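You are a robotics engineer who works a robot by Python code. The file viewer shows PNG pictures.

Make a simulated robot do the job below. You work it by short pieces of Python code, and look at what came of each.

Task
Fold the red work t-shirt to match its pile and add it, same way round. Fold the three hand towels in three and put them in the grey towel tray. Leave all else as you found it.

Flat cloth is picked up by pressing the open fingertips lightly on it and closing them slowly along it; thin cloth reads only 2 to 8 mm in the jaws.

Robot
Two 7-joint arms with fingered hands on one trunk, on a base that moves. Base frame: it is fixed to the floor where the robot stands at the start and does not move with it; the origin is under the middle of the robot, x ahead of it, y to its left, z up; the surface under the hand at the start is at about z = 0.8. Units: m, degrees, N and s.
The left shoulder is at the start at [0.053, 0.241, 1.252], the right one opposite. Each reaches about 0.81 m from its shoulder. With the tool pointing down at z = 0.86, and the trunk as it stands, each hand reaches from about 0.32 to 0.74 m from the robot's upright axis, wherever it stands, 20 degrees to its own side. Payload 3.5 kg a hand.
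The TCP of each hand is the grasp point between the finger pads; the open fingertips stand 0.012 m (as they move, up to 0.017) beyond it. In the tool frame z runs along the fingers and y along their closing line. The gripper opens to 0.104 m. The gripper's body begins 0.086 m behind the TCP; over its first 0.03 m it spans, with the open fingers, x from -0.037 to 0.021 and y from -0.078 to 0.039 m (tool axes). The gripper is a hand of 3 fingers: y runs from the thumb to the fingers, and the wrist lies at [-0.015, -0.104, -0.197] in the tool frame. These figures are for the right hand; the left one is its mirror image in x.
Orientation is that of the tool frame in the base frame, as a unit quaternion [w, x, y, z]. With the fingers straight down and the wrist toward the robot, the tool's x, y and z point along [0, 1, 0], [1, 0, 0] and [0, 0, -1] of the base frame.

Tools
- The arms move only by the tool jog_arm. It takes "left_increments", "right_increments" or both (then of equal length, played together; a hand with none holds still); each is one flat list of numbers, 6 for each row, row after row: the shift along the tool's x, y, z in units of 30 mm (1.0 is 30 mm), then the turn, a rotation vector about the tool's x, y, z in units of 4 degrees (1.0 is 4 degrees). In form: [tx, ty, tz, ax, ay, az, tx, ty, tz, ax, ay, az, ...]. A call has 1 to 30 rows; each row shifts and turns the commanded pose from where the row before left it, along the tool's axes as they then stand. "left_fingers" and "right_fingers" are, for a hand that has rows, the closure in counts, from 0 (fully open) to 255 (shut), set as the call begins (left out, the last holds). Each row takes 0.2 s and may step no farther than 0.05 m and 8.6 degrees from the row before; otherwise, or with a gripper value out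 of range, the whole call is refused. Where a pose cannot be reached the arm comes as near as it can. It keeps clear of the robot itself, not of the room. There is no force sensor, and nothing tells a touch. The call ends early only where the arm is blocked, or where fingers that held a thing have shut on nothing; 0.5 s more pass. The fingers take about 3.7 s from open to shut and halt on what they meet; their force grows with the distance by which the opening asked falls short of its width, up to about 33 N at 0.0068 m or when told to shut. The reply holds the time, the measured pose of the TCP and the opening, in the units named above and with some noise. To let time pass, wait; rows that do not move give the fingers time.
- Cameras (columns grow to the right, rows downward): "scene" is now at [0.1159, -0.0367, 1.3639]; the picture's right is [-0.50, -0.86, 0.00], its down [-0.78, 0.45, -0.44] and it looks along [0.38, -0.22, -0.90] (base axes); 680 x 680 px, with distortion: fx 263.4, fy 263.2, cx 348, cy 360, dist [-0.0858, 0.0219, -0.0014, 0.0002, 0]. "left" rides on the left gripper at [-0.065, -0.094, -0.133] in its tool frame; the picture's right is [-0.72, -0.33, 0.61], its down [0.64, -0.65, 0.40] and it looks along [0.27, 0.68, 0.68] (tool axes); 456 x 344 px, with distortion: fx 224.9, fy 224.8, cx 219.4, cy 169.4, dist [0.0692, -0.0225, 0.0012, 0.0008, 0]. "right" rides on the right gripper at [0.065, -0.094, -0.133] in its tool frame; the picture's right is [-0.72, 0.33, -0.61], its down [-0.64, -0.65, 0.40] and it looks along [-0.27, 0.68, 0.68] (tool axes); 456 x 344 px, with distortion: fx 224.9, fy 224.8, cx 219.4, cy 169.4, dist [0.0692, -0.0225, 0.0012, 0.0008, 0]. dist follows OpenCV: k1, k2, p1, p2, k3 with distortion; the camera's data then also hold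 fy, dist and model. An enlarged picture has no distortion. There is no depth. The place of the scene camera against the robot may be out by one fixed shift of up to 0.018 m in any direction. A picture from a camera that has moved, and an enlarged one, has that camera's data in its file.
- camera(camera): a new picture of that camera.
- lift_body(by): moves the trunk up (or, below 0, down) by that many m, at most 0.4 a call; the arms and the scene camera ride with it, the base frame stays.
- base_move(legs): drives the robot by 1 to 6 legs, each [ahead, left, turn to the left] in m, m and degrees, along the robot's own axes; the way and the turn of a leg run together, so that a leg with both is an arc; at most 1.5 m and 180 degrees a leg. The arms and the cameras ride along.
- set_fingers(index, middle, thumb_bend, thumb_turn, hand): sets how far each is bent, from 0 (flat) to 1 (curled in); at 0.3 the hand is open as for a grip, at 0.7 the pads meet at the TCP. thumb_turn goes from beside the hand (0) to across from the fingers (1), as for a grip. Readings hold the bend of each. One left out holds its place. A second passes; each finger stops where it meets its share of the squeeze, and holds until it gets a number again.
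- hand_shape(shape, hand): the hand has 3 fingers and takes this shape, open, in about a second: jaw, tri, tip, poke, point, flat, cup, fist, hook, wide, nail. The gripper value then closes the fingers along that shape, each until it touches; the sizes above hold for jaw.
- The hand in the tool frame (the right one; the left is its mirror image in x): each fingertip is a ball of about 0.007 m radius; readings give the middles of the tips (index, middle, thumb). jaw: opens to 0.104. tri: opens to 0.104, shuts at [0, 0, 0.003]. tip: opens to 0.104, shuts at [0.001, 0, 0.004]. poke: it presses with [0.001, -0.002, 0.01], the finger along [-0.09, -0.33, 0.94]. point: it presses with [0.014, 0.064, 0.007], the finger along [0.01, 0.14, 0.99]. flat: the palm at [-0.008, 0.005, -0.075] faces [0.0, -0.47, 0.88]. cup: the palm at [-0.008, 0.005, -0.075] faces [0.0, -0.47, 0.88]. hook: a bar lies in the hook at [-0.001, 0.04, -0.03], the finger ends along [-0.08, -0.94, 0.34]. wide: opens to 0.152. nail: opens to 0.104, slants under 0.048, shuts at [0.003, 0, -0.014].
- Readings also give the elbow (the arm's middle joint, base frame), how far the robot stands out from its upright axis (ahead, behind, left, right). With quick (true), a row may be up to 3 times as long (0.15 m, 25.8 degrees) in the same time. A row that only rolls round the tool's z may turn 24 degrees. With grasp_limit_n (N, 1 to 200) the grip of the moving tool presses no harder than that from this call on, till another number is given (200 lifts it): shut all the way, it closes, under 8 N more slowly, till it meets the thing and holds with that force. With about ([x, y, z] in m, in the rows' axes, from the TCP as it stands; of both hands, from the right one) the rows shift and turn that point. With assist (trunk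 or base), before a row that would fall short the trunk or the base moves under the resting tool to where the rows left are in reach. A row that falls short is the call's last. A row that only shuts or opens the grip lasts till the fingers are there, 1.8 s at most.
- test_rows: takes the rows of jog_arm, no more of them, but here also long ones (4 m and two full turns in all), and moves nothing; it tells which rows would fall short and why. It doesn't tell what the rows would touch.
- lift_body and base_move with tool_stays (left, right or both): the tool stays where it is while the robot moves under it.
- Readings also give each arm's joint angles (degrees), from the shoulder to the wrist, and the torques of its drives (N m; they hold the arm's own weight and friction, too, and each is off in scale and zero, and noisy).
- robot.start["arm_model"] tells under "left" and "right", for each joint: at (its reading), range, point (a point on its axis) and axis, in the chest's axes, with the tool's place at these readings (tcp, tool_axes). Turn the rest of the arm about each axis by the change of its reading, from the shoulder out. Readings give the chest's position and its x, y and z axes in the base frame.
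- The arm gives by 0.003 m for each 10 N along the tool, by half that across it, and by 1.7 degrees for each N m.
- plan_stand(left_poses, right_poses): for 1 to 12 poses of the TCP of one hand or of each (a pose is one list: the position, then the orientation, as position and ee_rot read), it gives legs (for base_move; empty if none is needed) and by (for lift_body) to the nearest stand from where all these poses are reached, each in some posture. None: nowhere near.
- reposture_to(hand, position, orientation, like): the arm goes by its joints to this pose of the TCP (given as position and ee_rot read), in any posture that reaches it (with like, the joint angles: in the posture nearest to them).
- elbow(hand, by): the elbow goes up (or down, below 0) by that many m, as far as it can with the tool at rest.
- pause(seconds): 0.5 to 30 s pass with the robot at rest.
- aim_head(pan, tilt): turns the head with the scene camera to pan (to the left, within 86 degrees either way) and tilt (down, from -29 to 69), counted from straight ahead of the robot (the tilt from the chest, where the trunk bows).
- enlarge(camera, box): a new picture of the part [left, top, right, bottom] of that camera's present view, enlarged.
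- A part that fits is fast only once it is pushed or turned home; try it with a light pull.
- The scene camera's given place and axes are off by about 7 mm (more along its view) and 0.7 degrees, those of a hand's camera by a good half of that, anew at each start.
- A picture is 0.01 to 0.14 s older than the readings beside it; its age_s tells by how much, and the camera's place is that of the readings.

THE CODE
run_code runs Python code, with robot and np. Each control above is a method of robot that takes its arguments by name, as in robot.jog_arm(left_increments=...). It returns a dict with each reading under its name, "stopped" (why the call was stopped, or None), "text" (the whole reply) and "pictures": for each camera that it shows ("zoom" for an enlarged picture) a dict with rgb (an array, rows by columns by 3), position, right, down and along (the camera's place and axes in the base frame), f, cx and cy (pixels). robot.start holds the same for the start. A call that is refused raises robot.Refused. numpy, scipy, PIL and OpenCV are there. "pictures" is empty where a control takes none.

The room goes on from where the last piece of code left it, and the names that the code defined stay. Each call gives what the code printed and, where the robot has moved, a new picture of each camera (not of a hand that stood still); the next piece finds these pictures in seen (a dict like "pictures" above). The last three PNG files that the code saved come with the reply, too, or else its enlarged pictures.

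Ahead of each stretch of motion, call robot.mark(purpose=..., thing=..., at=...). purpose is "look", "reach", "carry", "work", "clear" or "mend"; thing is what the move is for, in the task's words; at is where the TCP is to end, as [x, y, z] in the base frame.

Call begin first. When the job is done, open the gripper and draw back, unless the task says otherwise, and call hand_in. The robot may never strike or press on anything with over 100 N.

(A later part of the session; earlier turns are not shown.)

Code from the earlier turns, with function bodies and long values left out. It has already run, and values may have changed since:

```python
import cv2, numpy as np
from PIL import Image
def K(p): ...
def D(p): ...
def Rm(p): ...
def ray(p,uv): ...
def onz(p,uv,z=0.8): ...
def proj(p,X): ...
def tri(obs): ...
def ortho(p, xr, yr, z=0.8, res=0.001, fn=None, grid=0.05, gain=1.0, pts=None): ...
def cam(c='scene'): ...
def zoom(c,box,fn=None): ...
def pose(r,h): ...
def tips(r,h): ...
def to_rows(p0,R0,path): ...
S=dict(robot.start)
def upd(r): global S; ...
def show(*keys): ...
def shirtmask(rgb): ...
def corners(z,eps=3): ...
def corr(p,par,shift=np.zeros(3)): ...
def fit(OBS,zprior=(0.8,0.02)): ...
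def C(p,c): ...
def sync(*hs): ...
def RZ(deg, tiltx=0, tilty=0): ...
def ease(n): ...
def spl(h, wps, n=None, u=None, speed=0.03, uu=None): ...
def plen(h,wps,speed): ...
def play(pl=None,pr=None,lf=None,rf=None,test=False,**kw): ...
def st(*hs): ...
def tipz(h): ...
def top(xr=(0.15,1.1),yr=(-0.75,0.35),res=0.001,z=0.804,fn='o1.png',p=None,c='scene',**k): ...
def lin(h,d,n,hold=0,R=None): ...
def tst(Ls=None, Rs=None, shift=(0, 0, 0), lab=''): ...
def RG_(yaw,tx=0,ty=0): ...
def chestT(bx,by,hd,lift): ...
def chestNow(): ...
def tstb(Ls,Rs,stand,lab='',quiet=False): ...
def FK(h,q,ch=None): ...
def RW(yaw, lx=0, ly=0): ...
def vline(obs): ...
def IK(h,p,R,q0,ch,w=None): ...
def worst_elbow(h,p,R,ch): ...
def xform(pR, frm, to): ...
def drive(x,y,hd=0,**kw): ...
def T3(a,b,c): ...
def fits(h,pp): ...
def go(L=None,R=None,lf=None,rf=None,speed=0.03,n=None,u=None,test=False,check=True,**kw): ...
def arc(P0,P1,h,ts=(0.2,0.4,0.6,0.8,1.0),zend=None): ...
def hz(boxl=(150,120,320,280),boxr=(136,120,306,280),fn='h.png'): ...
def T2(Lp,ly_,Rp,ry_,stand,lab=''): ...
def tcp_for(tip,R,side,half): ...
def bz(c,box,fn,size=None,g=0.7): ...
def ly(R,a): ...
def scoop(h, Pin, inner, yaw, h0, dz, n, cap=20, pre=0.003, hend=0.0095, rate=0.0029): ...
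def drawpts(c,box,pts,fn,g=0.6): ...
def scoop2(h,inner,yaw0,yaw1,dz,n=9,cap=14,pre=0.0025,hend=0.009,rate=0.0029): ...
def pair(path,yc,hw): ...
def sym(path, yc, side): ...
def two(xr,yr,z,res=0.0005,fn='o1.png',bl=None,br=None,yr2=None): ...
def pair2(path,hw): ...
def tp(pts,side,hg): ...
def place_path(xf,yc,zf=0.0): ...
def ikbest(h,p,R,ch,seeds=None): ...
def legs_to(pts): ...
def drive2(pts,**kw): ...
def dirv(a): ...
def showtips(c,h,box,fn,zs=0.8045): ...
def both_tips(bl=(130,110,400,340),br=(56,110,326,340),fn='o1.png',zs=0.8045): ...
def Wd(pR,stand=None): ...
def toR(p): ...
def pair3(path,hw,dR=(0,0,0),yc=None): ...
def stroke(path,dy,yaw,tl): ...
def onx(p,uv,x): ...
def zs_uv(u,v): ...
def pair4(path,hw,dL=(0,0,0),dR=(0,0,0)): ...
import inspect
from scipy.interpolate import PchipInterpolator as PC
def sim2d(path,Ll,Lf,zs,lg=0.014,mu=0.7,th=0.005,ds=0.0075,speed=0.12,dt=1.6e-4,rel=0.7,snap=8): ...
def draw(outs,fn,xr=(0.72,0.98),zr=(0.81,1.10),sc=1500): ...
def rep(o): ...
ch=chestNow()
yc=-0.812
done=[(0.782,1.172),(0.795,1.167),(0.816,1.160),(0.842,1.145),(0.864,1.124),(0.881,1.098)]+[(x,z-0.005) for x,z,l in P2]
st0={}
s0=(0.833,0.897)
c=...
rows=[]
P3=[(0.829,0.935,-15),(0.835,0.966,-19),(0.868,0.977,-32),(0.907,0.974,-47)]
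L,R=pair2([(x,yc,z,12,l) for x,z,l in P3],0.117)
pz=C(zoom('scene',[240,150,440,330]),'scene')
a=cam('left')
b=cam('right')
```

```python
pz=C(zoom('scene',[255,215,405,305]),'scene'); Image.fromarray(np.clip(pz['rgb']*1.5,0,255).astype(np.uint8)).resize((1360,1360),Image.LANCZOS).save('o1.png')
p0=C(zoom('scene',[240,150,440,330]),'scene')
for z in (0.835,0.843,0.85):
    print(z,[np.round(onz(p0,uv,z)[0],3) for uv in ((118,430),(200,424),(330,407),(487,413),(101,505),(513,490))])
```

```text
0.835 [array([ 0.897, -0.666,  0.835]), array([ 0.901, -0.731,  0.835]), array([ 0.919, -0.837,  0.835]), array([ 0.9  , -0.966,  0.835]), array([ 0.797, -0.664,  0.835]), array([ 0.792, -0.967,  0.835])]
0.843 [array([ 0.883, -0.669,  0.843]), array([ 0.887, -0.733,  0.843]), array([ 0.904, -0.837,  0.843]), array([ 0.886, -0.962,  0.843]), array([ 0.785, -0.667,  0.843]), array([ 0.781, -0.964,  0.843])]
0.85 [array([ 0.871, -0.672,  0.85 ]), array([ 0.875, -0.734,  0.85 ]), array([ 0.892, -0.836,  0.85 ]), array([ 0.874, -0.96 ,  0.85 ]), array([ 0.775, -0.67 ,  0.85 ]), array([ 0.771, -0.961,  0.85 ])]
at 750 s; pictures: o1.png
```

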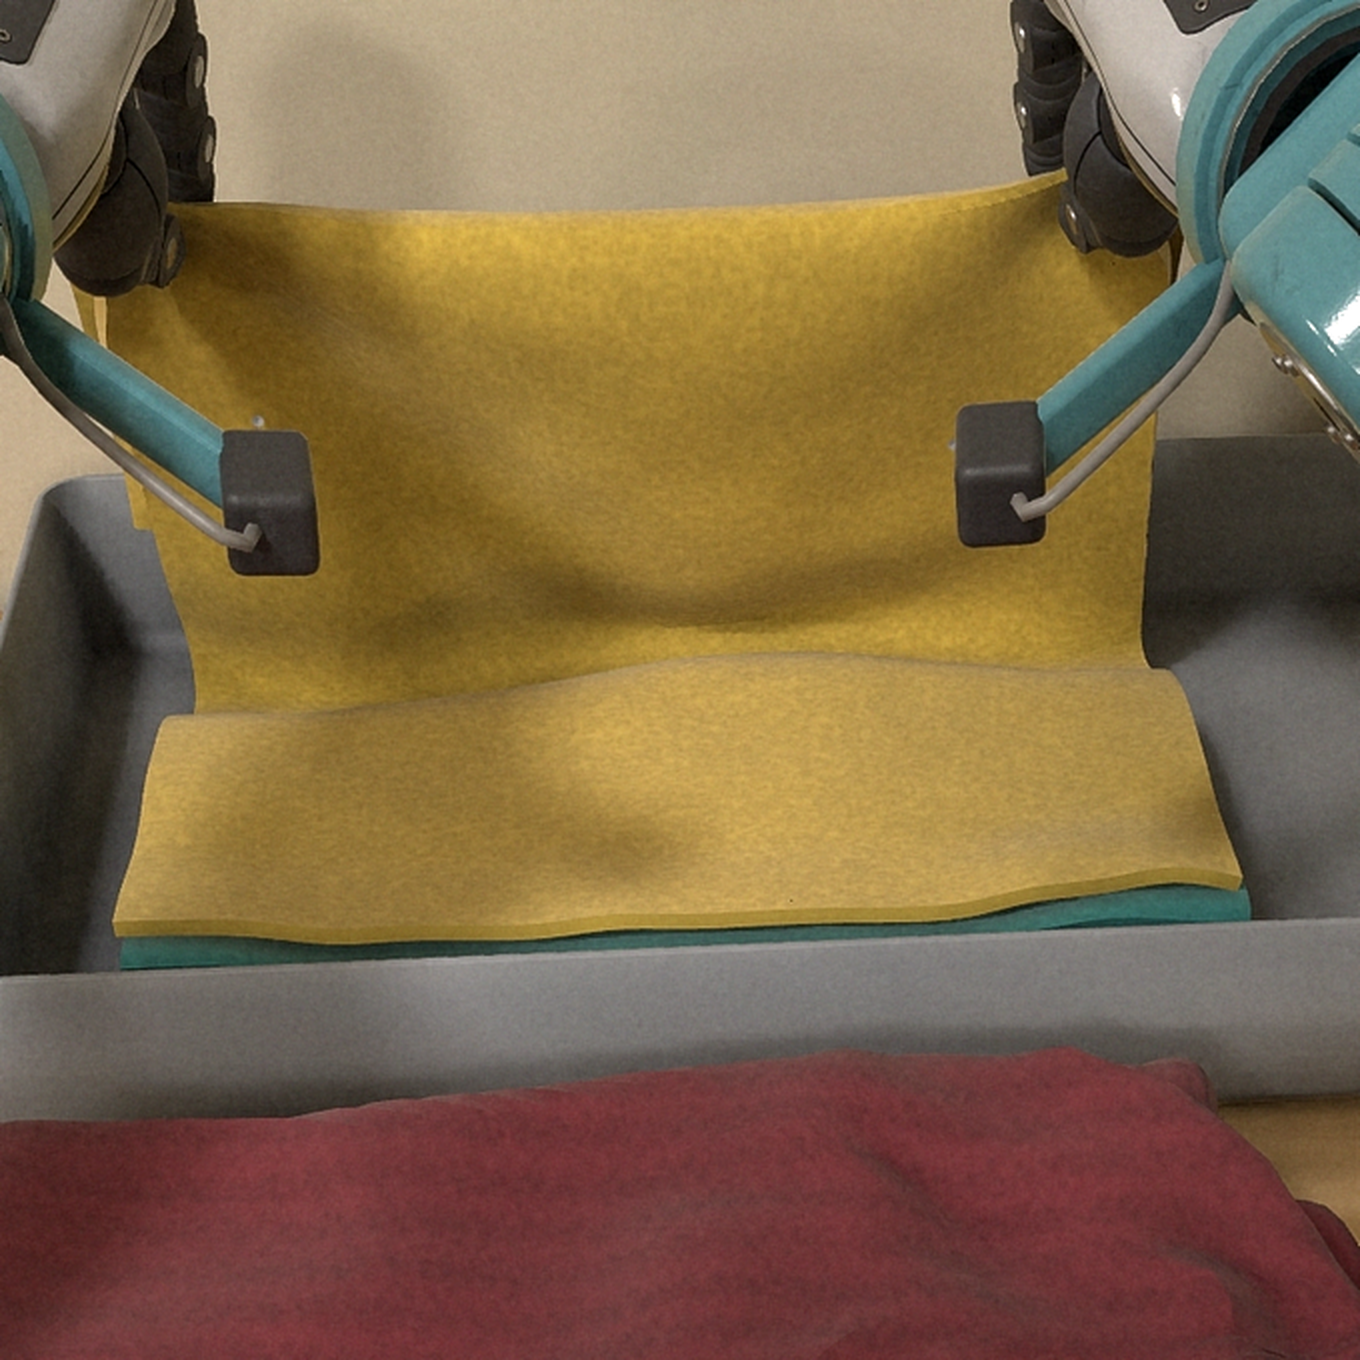

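```python
src=inspect.getsource(sim2d)
src=src.replace("def sim2d(path,Ll,Lf,zs,","def sim4(path,Ll,Lf,zs,X0=None,")
src=src.replace("    V=np.zeros_like(X); m=d;","    if X0 is not None: X=X0.copy()\n    V=np.zeros_like(X); m=d;")
i0=src.index("        gz=X[:,1]"); i1=src.index("        if held: V[k]")
src=src[:i0]+"""        Xn=X+V*dt; sl=np.interp(Xn[:,0],TX,TS); cs=1/np.sqrt(1+sl*sl); gap=(Xn[:,1]-np.interp(Xn[:,0],TX,TZ))*cs-th/2; cc=gap<0
        if cc.any():
            nn=np.c_[-sl[cc]*cs[cc],cs[cc]]; dvn=-gap[cc]/dt; tg=np.c_[nn[:,1],-nn[:,0]]; vt_=(V[cc]*tg).sum(1)
            V[cc]+=dvn[:,None]*nn-np.clip(vt_,-mu*dvn,mu*dvn)[:,None]*tg
"""+src[i1:]
exec(src)
TX=np.arange(0.70,1.0,0.001); TZ=PC([0.70,0.748,0.758,0.772,0.783,0.795,0.875,0.895,0.912,0.925,1.0],[0.805,0.805,0.82,0.823,0.835,0.838,0.838,0.834,0.822,0.805,0.805])(TX); TS=np.gradient(TZ,TX)
done2=done+[(x,z-0.005) for x,z,l in P3]
st1={}; outs=[]
cfg=((0.012,0.45),(0.012,0.8),(0.015,0.6))
for lg,mu in cfg:
    o=sim4(done2,0.327,0.112,0.837,speed=0.09,snap=6,lg=lg,mu=mu,th=0.004,rel=0.0); st1[lg,mu]=o[0][-1]; outs.append(o); print(lg,mu,end=' '); rep(o)
draw(outs,'/tmp/r.jpg',xr=(0.74,0.97),zr=(0.80,0.99),sc=1800); rows=[np.array(Image.open('/tmp/r.jpg'))]
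s0=(0.907,0.969)
c={'plain':[s0,(0.885,0.948),(0.85,0.917),(0.812,0.89),(0.782,0.876)],
   'N1':[s0,(0.86,0.967),(0.812,0.965),(0.85,0.969),(0.892,0.967),(0.884,0.954),(0.86,0.928),(0.83,0.90),(0.802,0.877)]}
for nm,p_ in c.items():
  outs=[]
  for lg,mu in cfg:
    o=sim4(p_,0.327,0.112,0.837,X0=st1[lg,mu],speed=0.085,snap=12,lg=lg,mu=mu,th=0.004); outs.append(o); print(nm,lg,mu,end=' '); rep(o)
  draw(outs,'/tmp/r.jpg',xr=(0.74,0.97),zr=(0.80,0.99),sc=1800); rows.append(np.array(Image.open('/tmp/r.jpg')))
Image.fromarray(np.vstack(rows)).save('o2.png')
```

```text
0.012 0.45 tail 0.781 turns [(23, np.float64(0.936)), (43, np.float64(0.906))] end 0.924 top 0.969 N 60
0.012 0.8 tail 0.781 turns [(23, np.float64(0.935)), (43, np.float64(0.906))] end 0.923 top 0.969 N 60
0.015 0.6 tail 0.78 turns [(24, np.float64(0.939)), (43, np.float64(0.906))] end 0.928 top 0.969 N 60
plain 0.012 0.45 tail 0.781 turns [(22, np.float64(0.928)), (44, np.float64(0.775))] end 0.884 top 0.851 N 60
plain 0.012 0.8 tail 0.781 turns [(22, np.float64(0.929)), (44, np.float64(0.776))] end 0.886 top 0.851 N 60
plain 0.015 0.6 tail 0.78 turns [(22, np.float64(0.93)), (44, np.float64(0.778))] end 0.887 top 0.856 N 60
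N1 0.012 0.45 tail 0.781 turns [(20, np.float64(0.92)), (41, np.float64(0.769))] end 0.899 top 0.849 N 60
N1 0.012 0.8 tail 0.781 turns [(19, np.float64(0.914)), (40, np.float64(0.763))] end 0.9 top 0.848 N 60
N1 0.015 0.6 tail 0.781 turns [(18, np.float64(0.912)), (40, np.float64(0.761))] end 0.898 top 0.849 N 60
at 750 s; pictures: o2.png
```

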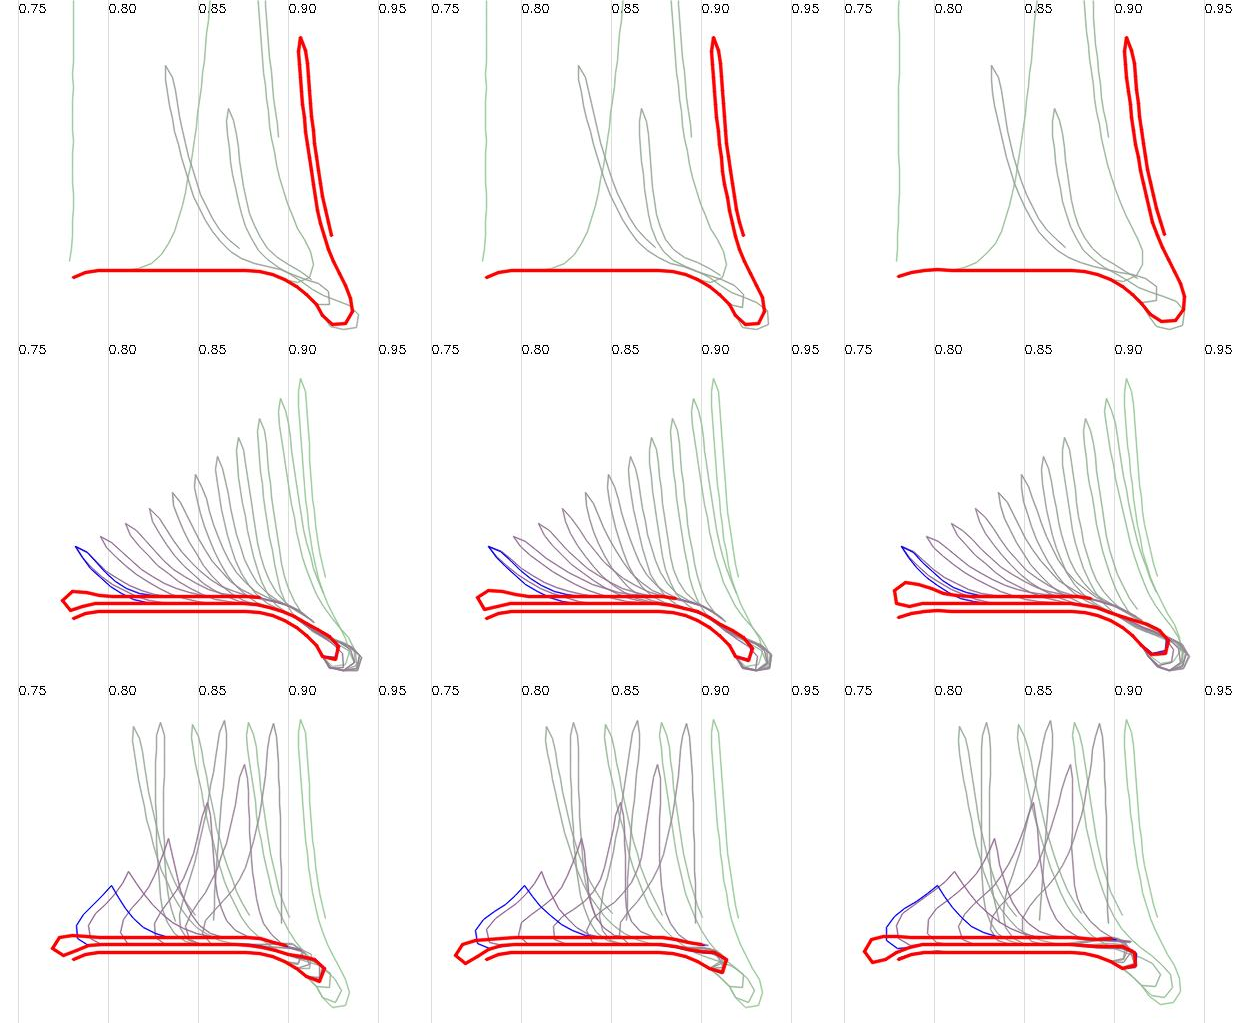

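```python
P4=[(0.86,0.972,-31),(0.812,0.970,-15)]
L,R=pair2([(x,yc,z,12,l) for x,z,l in P4],0.117)
print([round(worst_elbow('right',w[0],w[1],ch)[0],3) for w in R])
robot.mark(purpose='mend',thing='yellow hand towel',at=[0.892,-0.812,0.973])
go(L,R,n=6); print(S['stands out'],S['right_elbow'])
Image.fromarray(np.clip(zoom('scene',[255,200,405,305])['rgb']*1.5,0,255).astype(np.uint8)).save('o2.png')
P5=[(0.85,0.974,-27),(0.892,0.973,-41)]
L,R=pair2([(x,yc,z,12,l) for x,z,l in P5],0.117)
go(L,R,n=6); st()
pz=C(zoom('scene',[255,200,405,305]),'scene'); Image.fromarray(np.clip(pz['rgb']*1.5,0,255).astype(np.uint8)).save('o1.png')
```

```text
[np.float64(-1.14), np.float64(-1.146)]
TEST: every row is in reach
["left joints allow a turn about the tool's z of: [50.0, -70.0]", "right joints allow a turn about the tool's z of: [70.0, -50.0]"]
[0.8, 0.24, 0.35, 0.36] [0.451, -1.103, 1.004]
TEST: every row is in reach
["left joints allow a turn about the tool's z of: [20.0, -60.0]", "right joints allow a turn about the tool's z of: [60.0, -30.0]"]
left pos [ 0.892  -0.6951  0.9736] err mm [ 0.  -0.1  0.6] rot err [ 0.2  0.2 -0. ] w 0.0 bend [0.69, 0.7, 0.67, 1.0]
   tips [[0.8952, -0.702, 0.972], [0.8998, -0.6846, 0.9741], [0.8857, -0.6933, 0.963]]
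   q [81.6, 7.8, -40.0, 55.4, 7.7, -36.5, 24.9] tau [11.73, -0.44, 3.59, 4.12, -0.27, 0.53, 0.17]
right pos [ 0.8917 -0.9287  0.9727] err mm [-0.3  0.3 -0.3] rot err [0.1 0.3 0.1] w 0.0 bend [0.69, 0.69, 0.69, 1.0]
   tips [[0.8981, -0.9222, 0.9714], [0.9009, -0.9396, 0.9704], [0.8866, -0.9309, 0.9625]]
   q [81.3, 10.0, -42.3, 58.2, 6.6, -38.4, 29.1] tau [13.37, 0.58, 4.13, 4.3, -0.34, 0.5, 0.04]
at 754 s; pictures: scene, right, left, o2.png, o1.png
```

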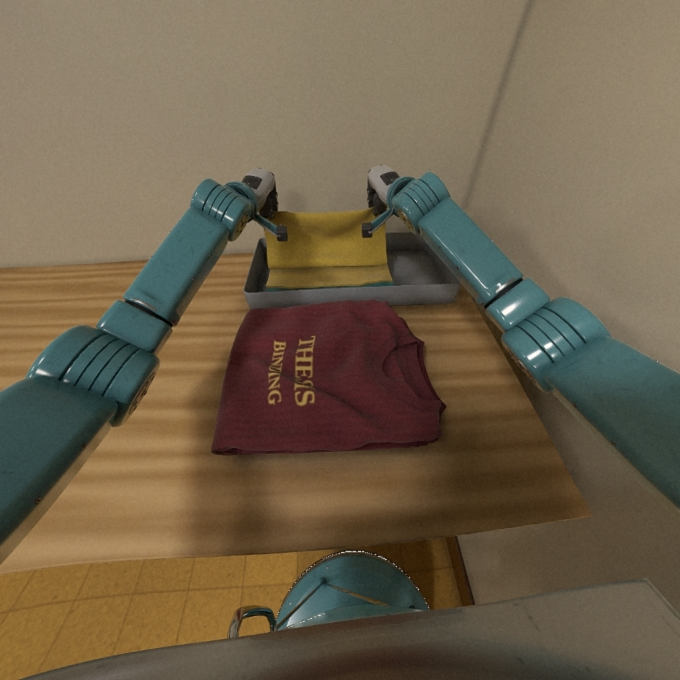

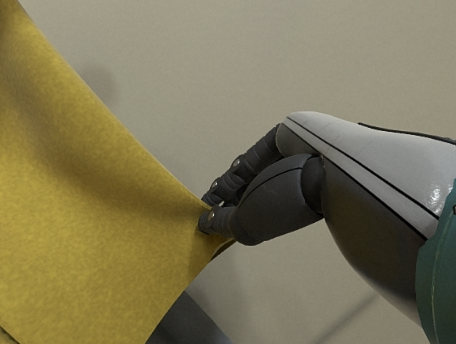

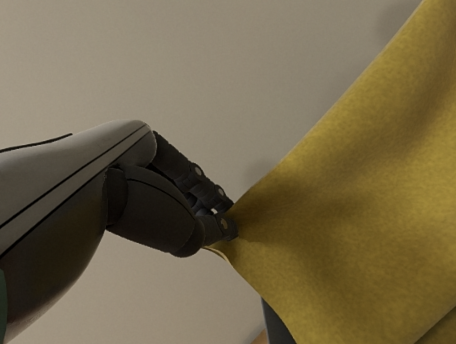

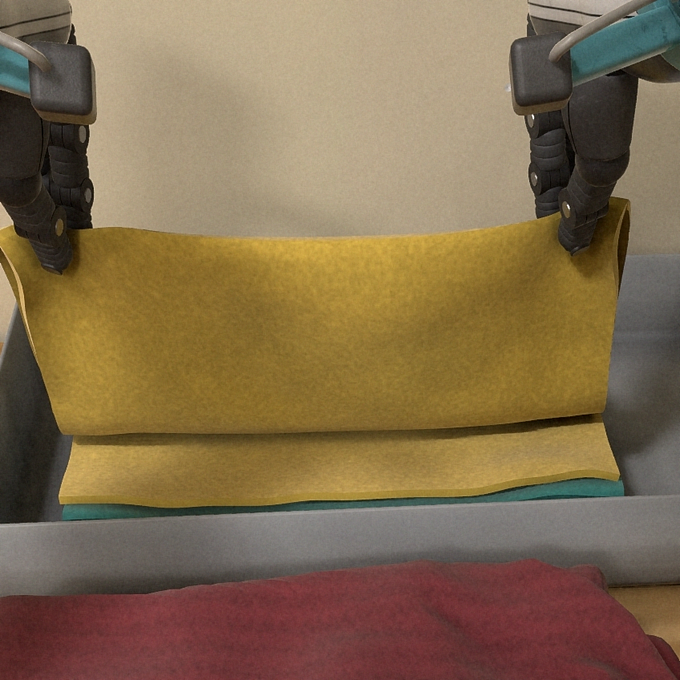

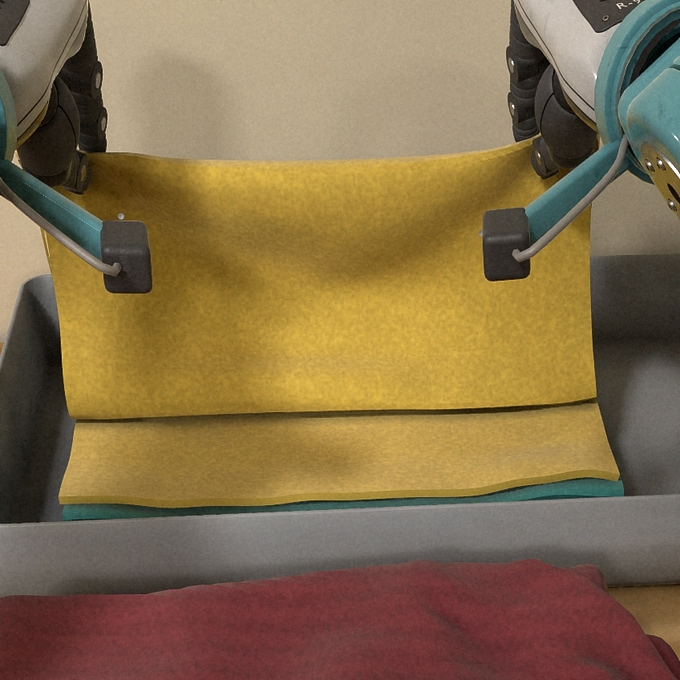

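```python
for uv in ((72,418),(330,411),(596,398),(60,497),(619,476)):
    print([np.round(onz(pz,uv,z)[0],3) for z in (0.843,0.848)])
for key in cfg:
    o=sim4([s0,(0.86,0.967),(0.812,0.965),(0.85,0.969),(0.892,0.968)],0.327,0.112,0.837,X0=st1[key],speed=0.07,snap=3,lg=key[0],mu=key[1],th=0.004,rel=0); X=o[0][-1]; rep(o)
    for nm,p_ in (('a',[(0.892,0.968),(0.884,0.955),(0.86,0.928),(0.83,0.90),(0.802,0.877)]),('b',[(0.892,0.968),(0.90,0.967),(0.892,0.955),(0.868,0.928),(0.838,0.90),(0.81,0.877)])):
        o2=sim4(p_,0.327,0.112,0.837,X0=X,speed=0.07,snap=3,lg=key[0],mu=key[1],th=0.004); print('  ',nm,end=' '); rep(o2)
```

```text
[array([ 0.86 , -0.666,  0.843]), array([ 0.852, -0.668,  0.848])]
[array([ 0.856, -0.811,  0.843]), array([ 0.848, -0.811,  0.848])]
[array([ 0.858, -0.964,  0.843]), array([ 0.85 , -0.962,  0.848])]
[array([ 0.786, -0.667,  0.843]), array([ 0.779, -0.669,  0.848])]
[array([ 0.782, -0.963,  0.843]), array([ 0.775, -0.961,  0.848])]
tail 0.781 turns [(23, np.float64(0.936)), (43, np.float64(0.891))] end 0.92 top 0.968 N 60
   a tail 0.781 turns [(23, np.float64(0.936)), (44, np.float64(0.797))] end 0.906 top 0.854 N 60
   b tail 0.781 turns [(24, np.float64(0.94)), (43, np.float64(0.807))] end 0.914 top 0.854 N 60
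tail 0.781 turns [(19, np.float64(0.913)), (27, np.float64(0.857))] end 0.9 top 0.968 N 60
   a tail 0.781 turns [(19, np.float64(0.918)), (41, np.float64(0.77))] end 0.902 top 0.85 N 60
   b tail 0.781 turns [(20, np.float64(0.92)), (40, np.float64(0.775))] end 0.91 top 0.851 N 60
tail 0.78 turns [(18, np.float64(0.912)), (28, np.float64(0.853))] end 0.9 top 0.968 N 60
   a tail 0.78 turns [(23, np.float64(0.937)), (43, np.float64(0.801))] end 0.909 top 0.858 N 60
   b tail 0.78 turns [(24, np.float64(0.941)), (43, np.float64(0.809))] end 0.917 top 0.858 N 60
at 754 s; pictures: none, as the robot has not moved
```

```python
P6=[(0.883,0.960,-37),(0.859,0.933,-27),(0.83,0.906,-16)]
L,R=pair2([(x,yc,z,12,l) for x,z,l in P6],0.117)
robot.mark(purpose='work',thing='yellow hand towel',at=[0.803,-0.812,0.883])
go(L,R,n=7); st()
pz=C(zoom('scene',[255,200,405,305]),'scene'); Image.fromarray(np.clip(pz['rgb']*1.5,0,255).astype(np.uint8)).save('o1.png')
a=cam('left'); b=cam('right'); Image.fromarray(np.hstack([a['rgb'],b['rgb']])).resize((1824,688)).save('o3.png')
```

```text
TEST: every row is in reach
["left joints allow a turn about the tool's z of: [40.0, -60.0]", "right joints allow a turn about the tool's z of: [60.0, -50.0]"]
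left pos [ 0.8304 -0.6948  0.906 ] err mm [0.4 0.2 0. ] rot err [-0.2  0.4 -0.1] w 0.0 bend [0.7, 0.71, 0.67, 1.0]
   tips [[0.8329, -0.701, 0.9025], [0.8365, -0.6838, 0.9029], [0.8192, -0.6924, 0.8991]]
   q [81.7, 10.2, -42.2, 60.6, 25.7, -60.8, 19.1] tau [11.61, -0.83, 3.9, 4.06, -0.3, 0.37, 0.12]
right pos [ 0.8305 -0.9296  0.9059] err mm [ 0.5 -0.6 -0.1] rot err [-0.2  0.  -0. ] w 0.0 bend [0.69, 0.7, 0.69, 1.0]
   tips [[0.8358, -0.9231, 0.9021], [0.837, -0.9413, 0.9014], [0.8216, -0.9318, 0.8987]]
   q [81.0, 11.5, -42.3, 62.9, 24.9, -62.2, 21.3] tau [13.43, 0.8, 4.45, 3.55, -0.27, 0.52, -0.09]
at 756 s; pictures: scene, right, left, o1.png, o3.png
```

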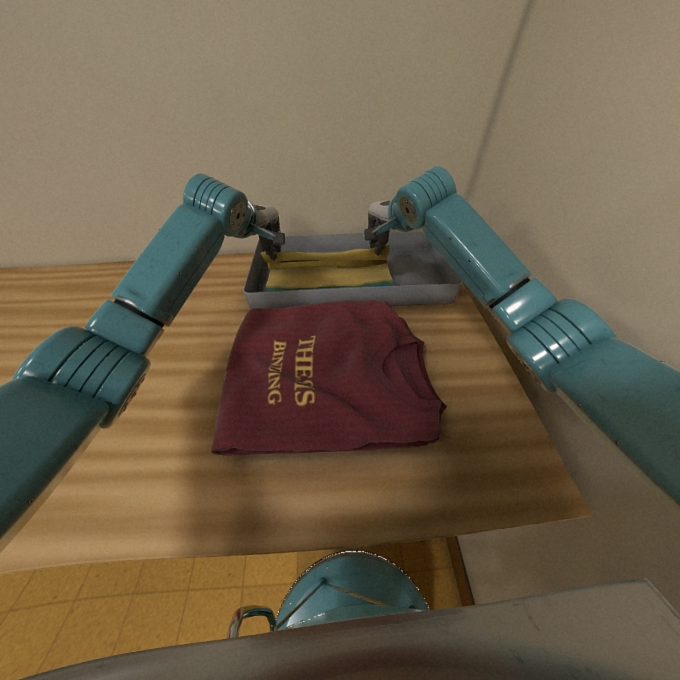

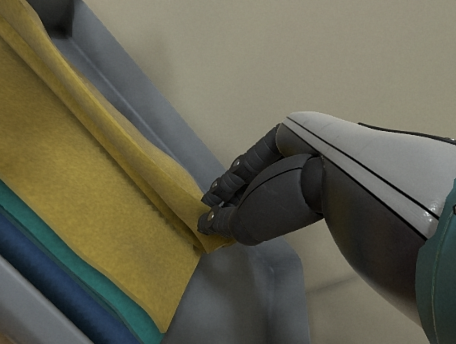

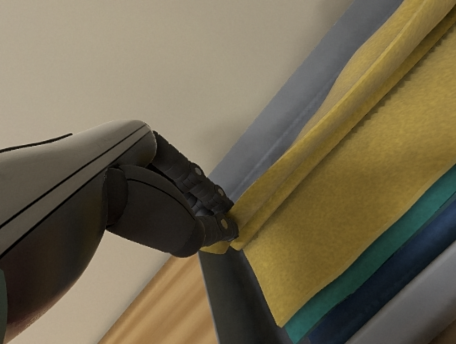

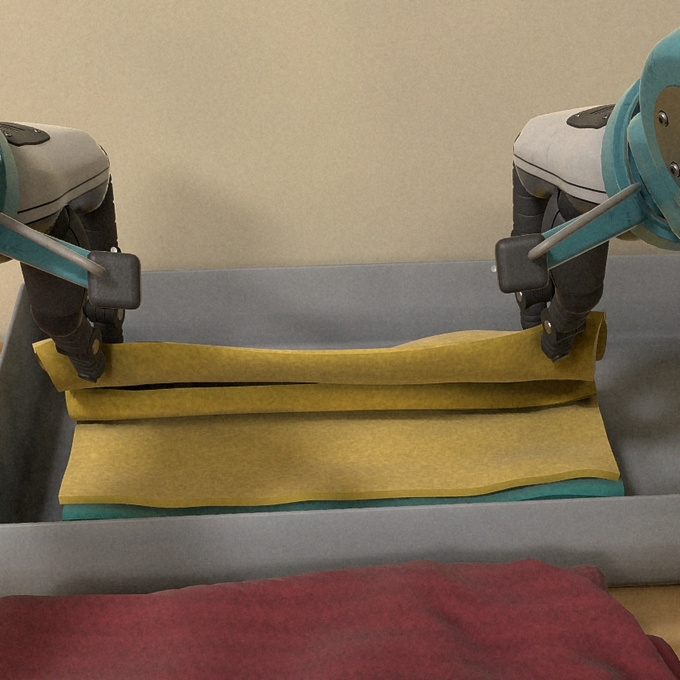

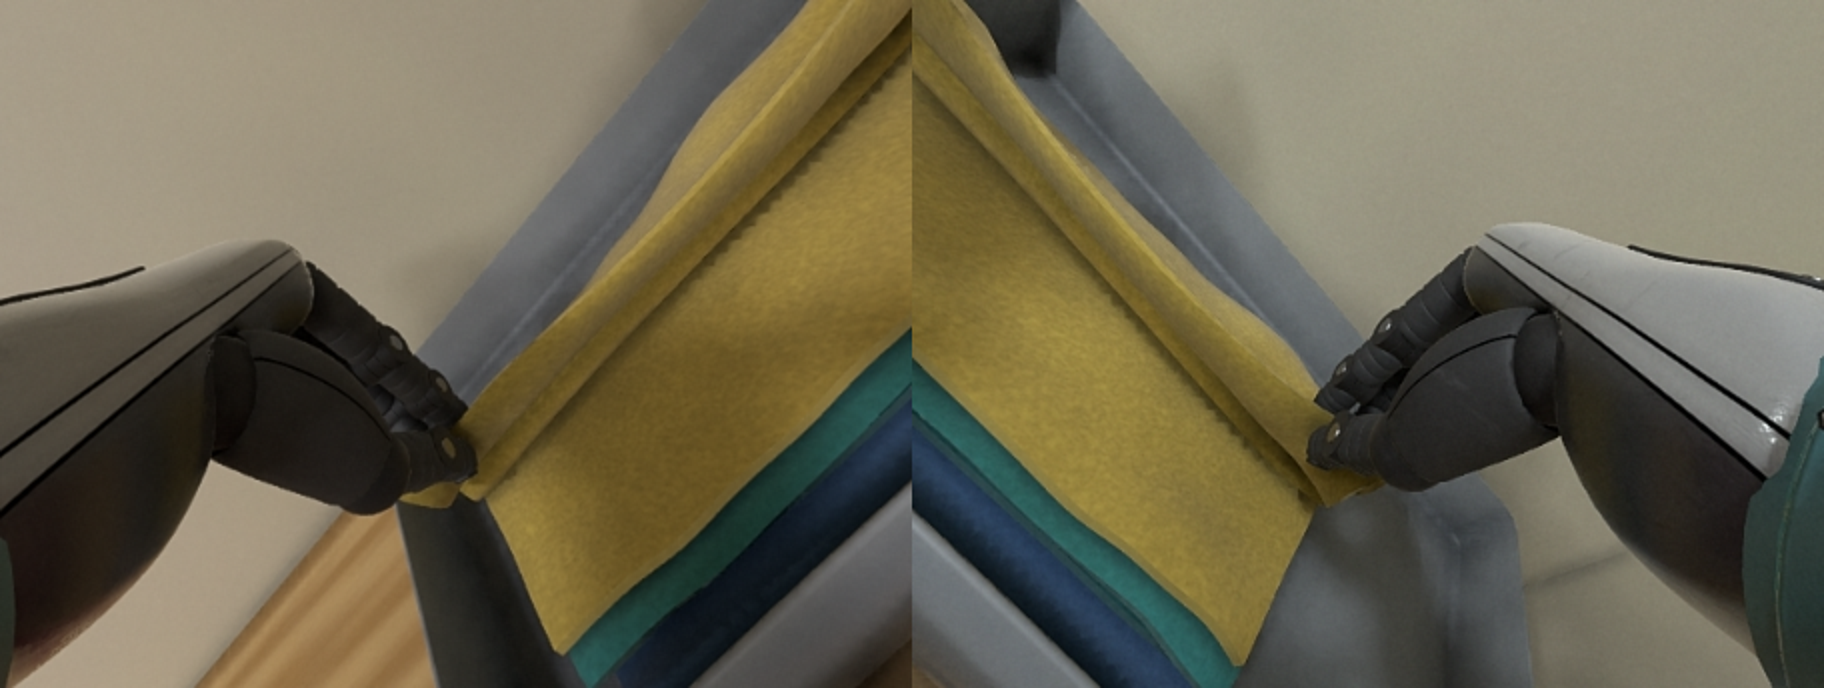

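```python
P7=[(0.845,0.945,-22),(0.872,0.985,-33),(0.898,1.0,-43),(0.91,0.976,-48)]
L,R=pair2([(x,yc,z,12,l) for x,z,l in P7],0.117)
print([round(worst_elbow('right',w[0],w[1],ch)[0],3) for w in R])
robot.mark(purpose='mend',thing='yellow hand towel',at=[0.91,-0.812,0.976])
go(L,R,n=11); st()
pz=C(zoom('scene',[255,200,405,305]),'scene'); Image.fromarray(np.clip(pz['rgb']*1.5,0,255).astype(np.uint8)).save('o1.png')
```

```text
[np.float64(-1.135), np.float64(-1.132), np.float64(-1.121), np.float64(-1.111)]
TEST: every row is in reach
["left joints allow a turn about the tool's z of: [10.0, -50.0]", "right joints allow a turn about the tool's z of: [60.0, -20.0]"]
left pos [ 0.9104 -0.6955  0.9758] err mm [ 0.4 -0.5 -0.2] rot err [-0.1  0.2 -0. ] w 0.0 bend [0.69, 0.7, 0.67, 1.0]
   tips [[0.9143, -0.7042, 0.9757], [0.9184, -0.6851, 0.9774], [0.9051, -0.6932, 0.9647]]
   q [81.0, 5.1, -37.9, 48.8, -3.0, -25.4, 30.3] tau [11.88, -0.26, 3.05, 3.94, -0.04, 0.6, 0.04]
right pos [ 0.9105 -0.9294  0.9755] err mm [ 0.5 -0.4 -0.5] rot err [-0.  -0.2 -0.1] w 0.0 bend [0.69, 0.69, 0.69, 1.0]
   tips [[0.917, -0.9229, 0.975], [0.9199, -0.9402, 0.9755], [0.9067, -0.9317, 0.9647]]
   q [80.3, 7.2, -39.8, 52.0, -5.2, -28.0, 34.4] tau [13.49, 0.73, 3.35, 4.26, -0.21, 0.55, -0.03]
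at 759 s; pictures: scene, right, left, o1.png
```

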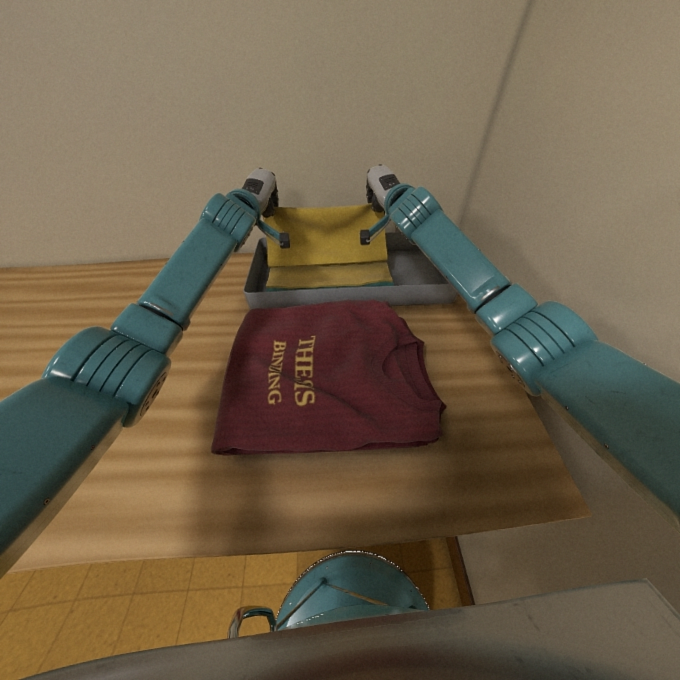

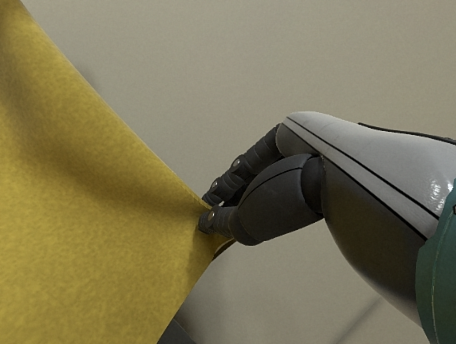

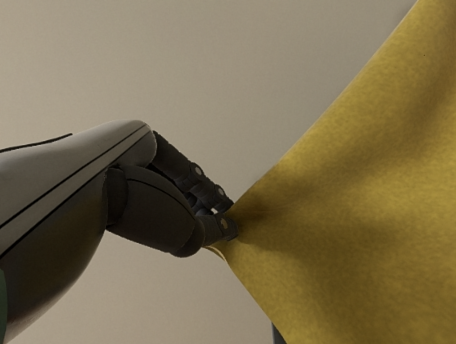

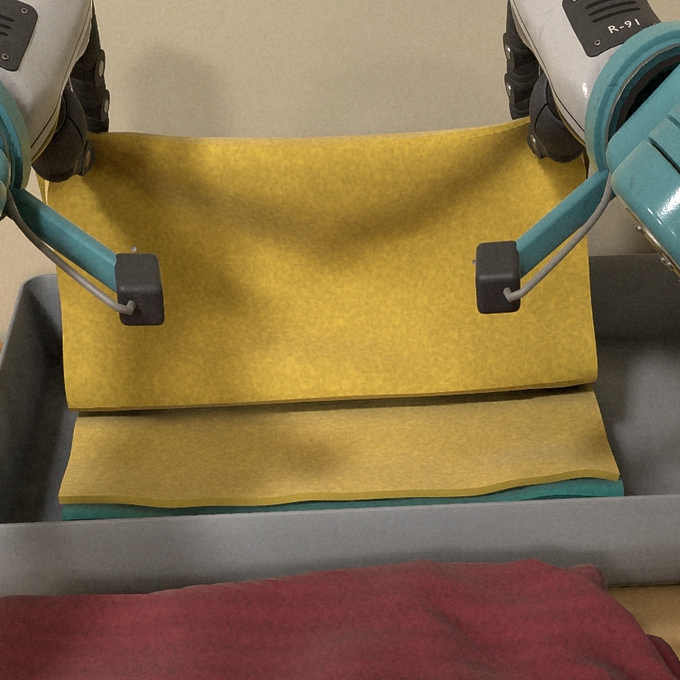

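```python
P8=[(0.906,1.02,-48),(0.904,1.058,-49)]
L,R=pair2([(x,yc,z,12,l) for x,z,l in P8],0.117)
robot.mark(purpose='mend',thing='yellow hand towel',at=[0.904,-0.812,1.058])
go(L,R,n=5); st()
pz=C(zoom('scene',[245,150,415,305]),'scene'); Image.fromarray(np.clip(pz['rgb']*1.5,0,255).astype(np.uint8)).save('o1.png')
```

```text
TEST: every row is in reach
["left joints allow a turn about the tool's z of: [20.0, -60.0]", "right joints allow a turn about the tool's z of: [60.0, -20.0]"]
left pos [ 0.904  -0.6954  1.0578] err mm [ 0.  -0.4 -0.2] rot err [ 0.3  0.1 -0. ] w 0.0 bend [0.69, 0.7, 0.67, 1.0]
   tips [[0.9079, -0.7041, 1.0578], [0.912, -0.685, 1.0595], [0.8988, -0.6931, 1.0467]]
   q [87.8, 6.8, -38.6, 53.6, 5.9, -34.0, 24.6] tau [12.03, -1.32, 3.45, 4.13, -0.29, 0.51, 0.12]
right pos [ 0.904  -0.929   1.0574] err mm [ 0.   0.  -0.6] rot err [-0.1 -0.1 -0. ] w 0.0 bend [0.69, 0.69, 0.69, 1.0]
   tips [[0.9105, -0.9225, 1.057], [0.9134, -0.9398, 1.0576], [0.9004, -0.9313, 1.0466]]
   q [87.8, 9.3, -42.1, 56.7, 4.0, -36.0, 30.2] tau [13.82, 0.59, 4.03, 3.96, -0.38, 0.66, 0.04]
at 761 s; pictures: scene, right, left, o1.png
```

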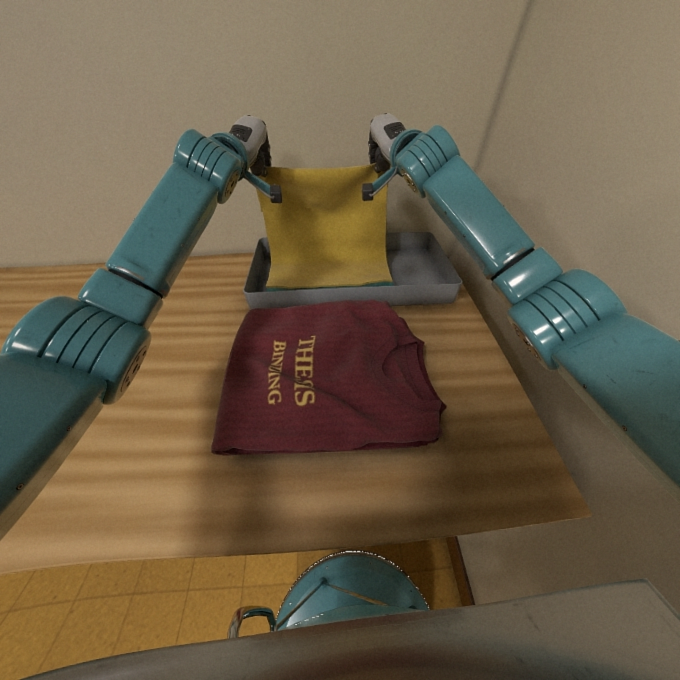

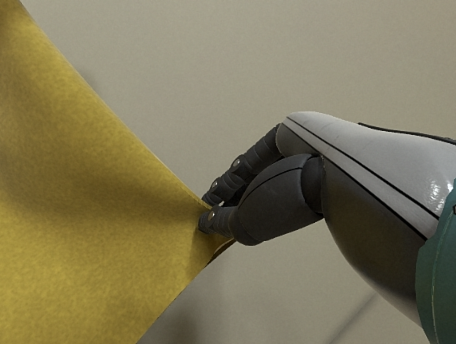

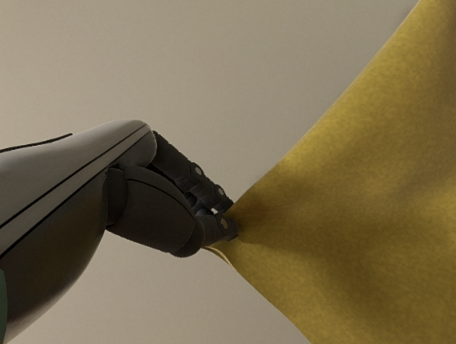

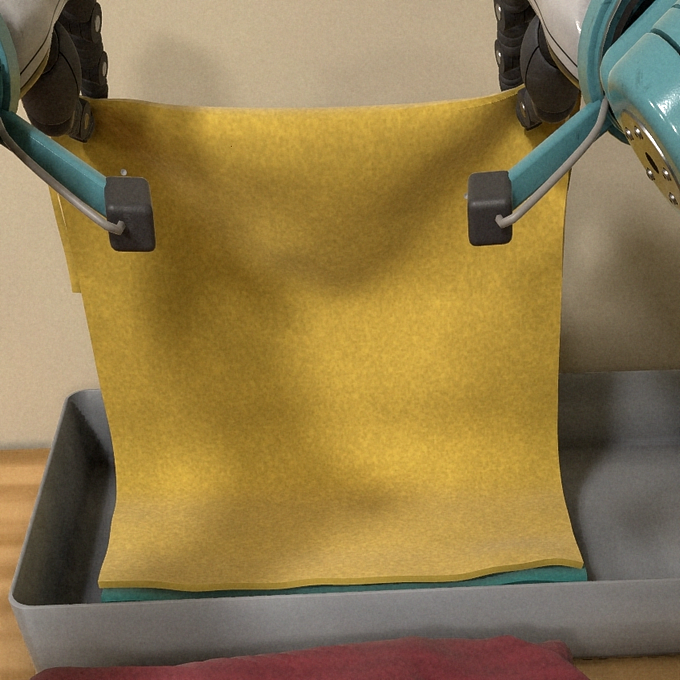

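```python
P9=[(0.906,1.02,-48),(0.904,0.982,-46),(0.886,0.955,-38),(0.852,0.923,-24),(0.814,0.897,-10),(0.793,0.886,-3)]
L,R=pair2([(x,yc,z,12,l) for x,z,l in P9],0.117)
print([round(worst_elbow('right',w[0],w[1],ch)[0],3) for w in R])
robot.mark(purpose='work',thing='yellow hand towel',at=[0.785,-0.812,0.882])
go(L,R,n=15); st()
pz=C(zoom('scene',[250,200,410,320]),'scene'); Image.fromarray(np.clip(pz['rgb']*1.5,0,255).astype(np.uint8)).save('o1.png')
a=cam('left'); b=cam('right'); Image.fromarray(np.hstack([a['rgb'],b['rgb']])).resize((1824,688)).save('o3.png')
```

```text
[np.float64(-1.118), np.float64(-1.117), np.float64(-1.126), np.float64(-1.133), np.float64(-1.134), np.float64(-1.132)]
TEST: every row is in reach
["left joints allow a turn about the tool's z of: [40.0, -60.0]", "right joints allow a turn about the tool's z of: [60.0, -40.0]"]
left pos [ 0.7935 -0.6949  0.8854] err mm [ 0.5  0.1 -0.6] rot err [-0.2  0.  -0.2] w 0.0 bend [0.7, 0.71, 0.67, 1.0]
   tips [[0.7955, -0.7012, 0.8821], [0.799, -0.6835, 0.8806], [0.7809, -0.6926, 0.8813]]
   q [82.7, 9.3, -40.6, 59.5, 32.0, -73.1, 17.0] tau [11.67, -0.33, 3.5, 3.52, -0.13, 0.39, 0.04]
right pos [ 0.7933 -0.929   0.8853] err mm [ 0.3  0.  -0.7] rot err [-0.2  0.1  0.1] w 0.0 bend [0.69, 0.7, 0.7, 1.0]
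   tips [[0.7962, -0.9225, 0.8819], [0.799, -0.94, 0.8798], [0.7821, -0.9316, 0.8808]]
   q [82.8, 11.5, -43.1, 62.0, 33.1, -73.7, 20.5] tau [13.92, -0.12, 3.96, 3.83, -0.34, 0.36, -0.01]
at 765 s; pictures: scene, right, left, o1.png, o3.png
```

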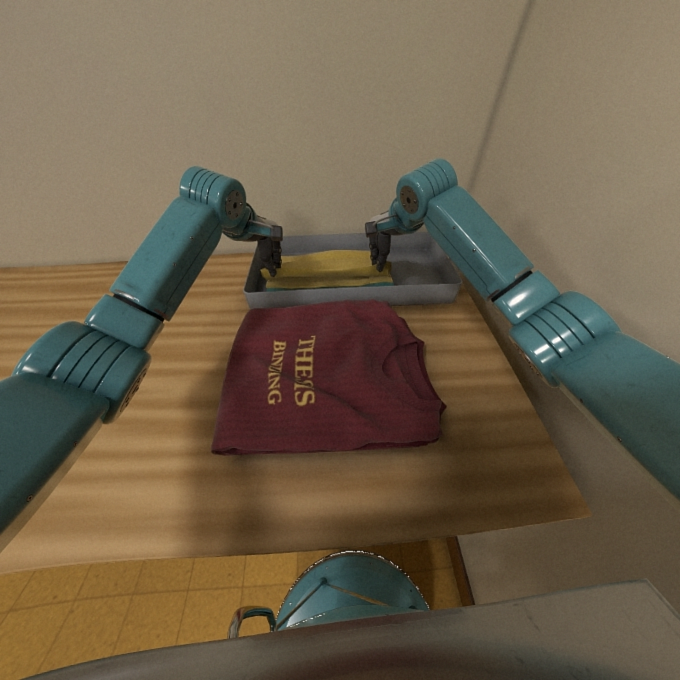

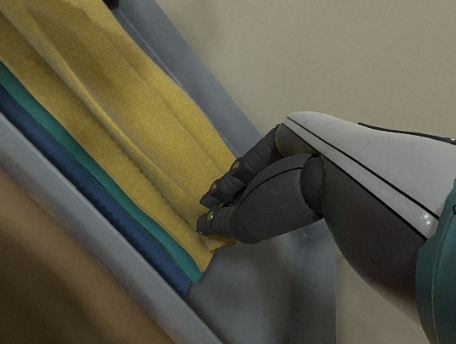

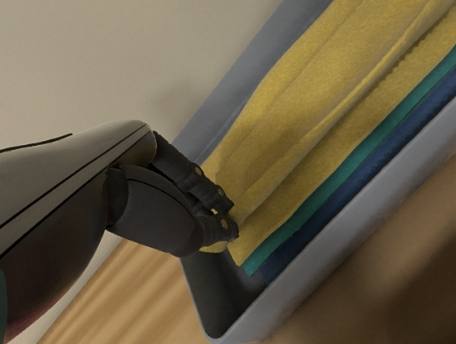

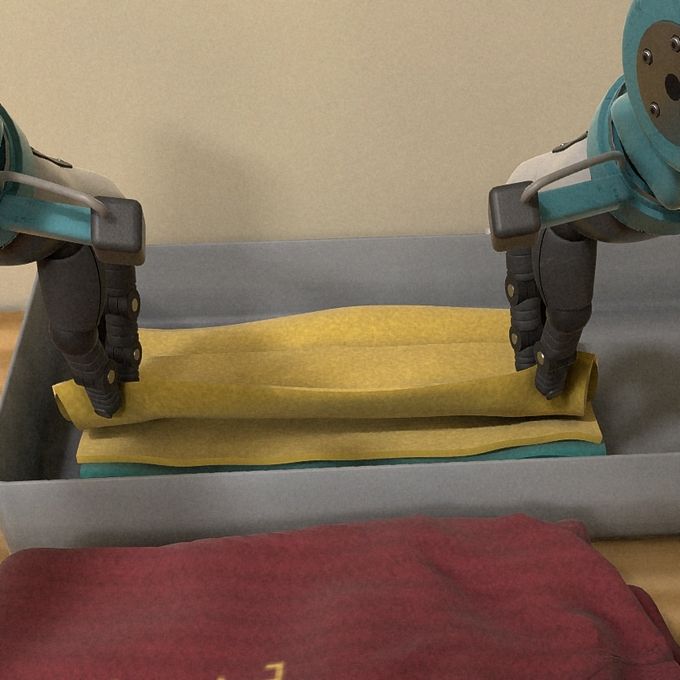

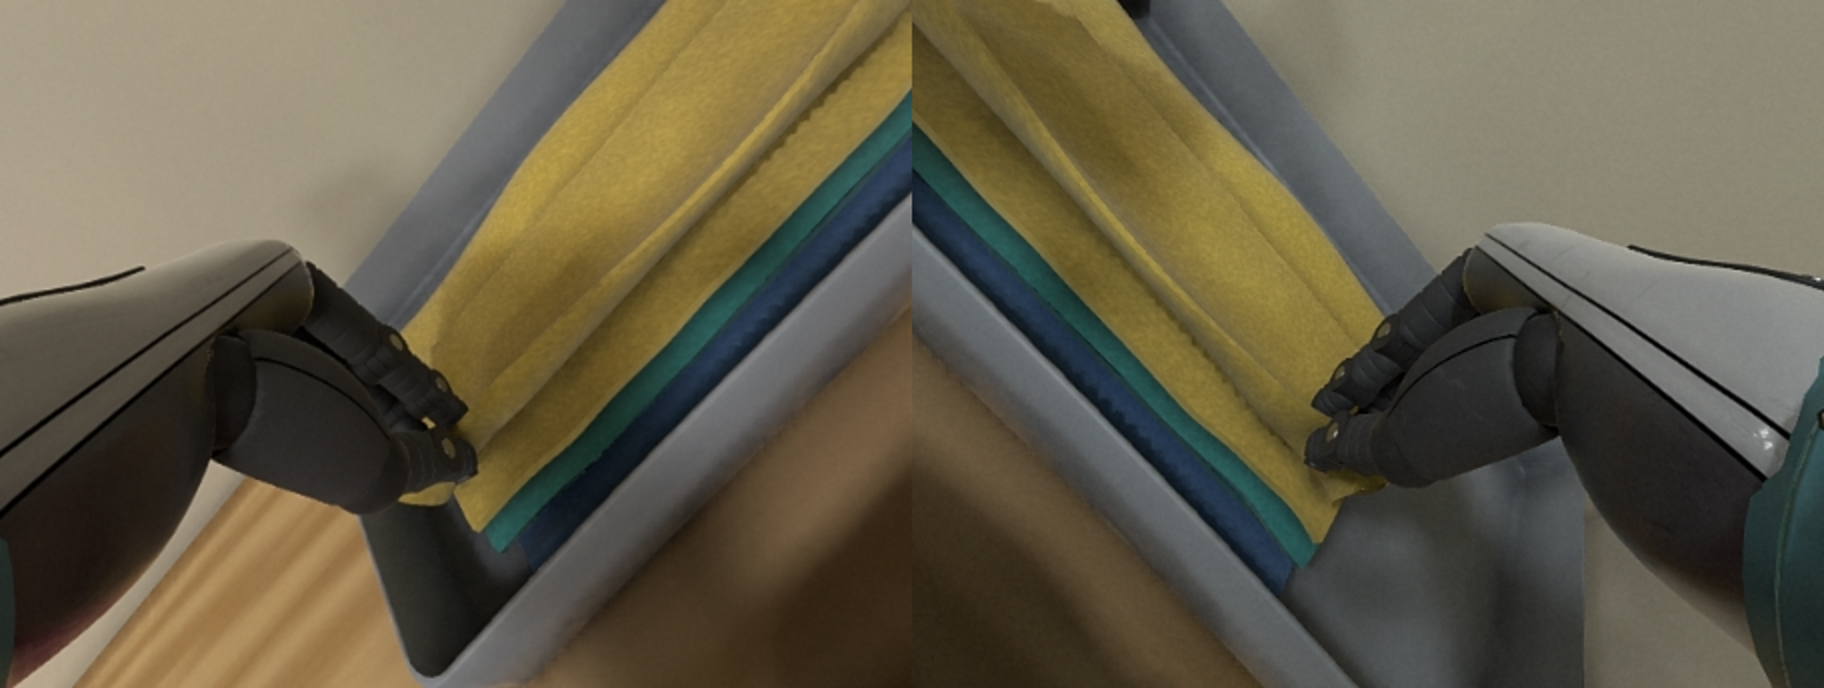

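```python
a=C(cam('left'),'left'); b=C(cam('right'),'right')
for z in (0.845,0.855,0.865,0.875):
    print(z,'far: scene',np.round(onz(pz,(380,305),z)[0],3),np.round(onz(pz,(190,327),z)[0],3),'L',np.round(onz(a,(290,46),z)[0],3),np.round(onz(a,(235,128),z)[0],3),'R',np.round(onz(b,((1285-912)/2,92),z)[0],3),np.round(onz(b,((1180-912)/2,47),z)[0],3))
for z in (0.845,0.85,0.855):
    print(z,'flap edge: scene',np.round(onz(pz,(330,345),z)[0],3),'L',np.round(onz(a,(300,78),z)[0],3),'R',np.round(onz(b,((1230-912)/2,105),z)[0],3))
two((0.74,0.97),(-1.0,-0.63),0.855,0.0005,'o1.png')
```

```text
0.845 far: scene [ 0.933 -0.845  0.845] [ 0.914 -0.723  0.845] L [ 0.935 -0.879  0.845] [ 0.914 -0.759  0.845] R [ 0.935 -0.813  0.845] [ 0.91  -0.742  0.845]
0.855 far: scene [ 0.914 -0.844  0.855] [ 0.896 -0.726  0.855] L [ 0.92  -0.871  0.855] [ 0.9   -0.758  0.855] R [ 0.92  -0.817  0.855] [ 0.895 -0.751  0.855]
0.865 far: scene [ 0.896 -0.844  0.865] [ 0.878 -0.728  0.865] L [ 0.904 -0.862  0.865] [ 0.886 -0.757  0.865] R [ 0.904 -0.821  0.865] [ 0.881 -0.759  0.865]
0.875 far: scene [ 0.877 -0.843  0.875] [ 0.86  -0.731  0.875] L [ 0.888 -0.854  0.875] [ 0.871 -0.756  0.875] R [ 0.888 -0.826  0.875] [ 0.867 -0.768  0.875]
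0.845 flap edge: scene [ 0.887 -0.811  0.845] L [ 0.88  -0.842  0.845] R [ 0.876 -0.815  0.845]
0.85 flap edge: scene [ 0.878 -0.811  0.85 ] L [ 0.874 -0.839  0.85 ] R [ 0.87  -0.817  0.85 ]
0.855 flap edge: scene [ 0.869 -0.811  0.855] L [ 0.867 -0.836  0.855] R [ 0.864 -0.819  0.855]
at 765 s; pictures: o1.png
```

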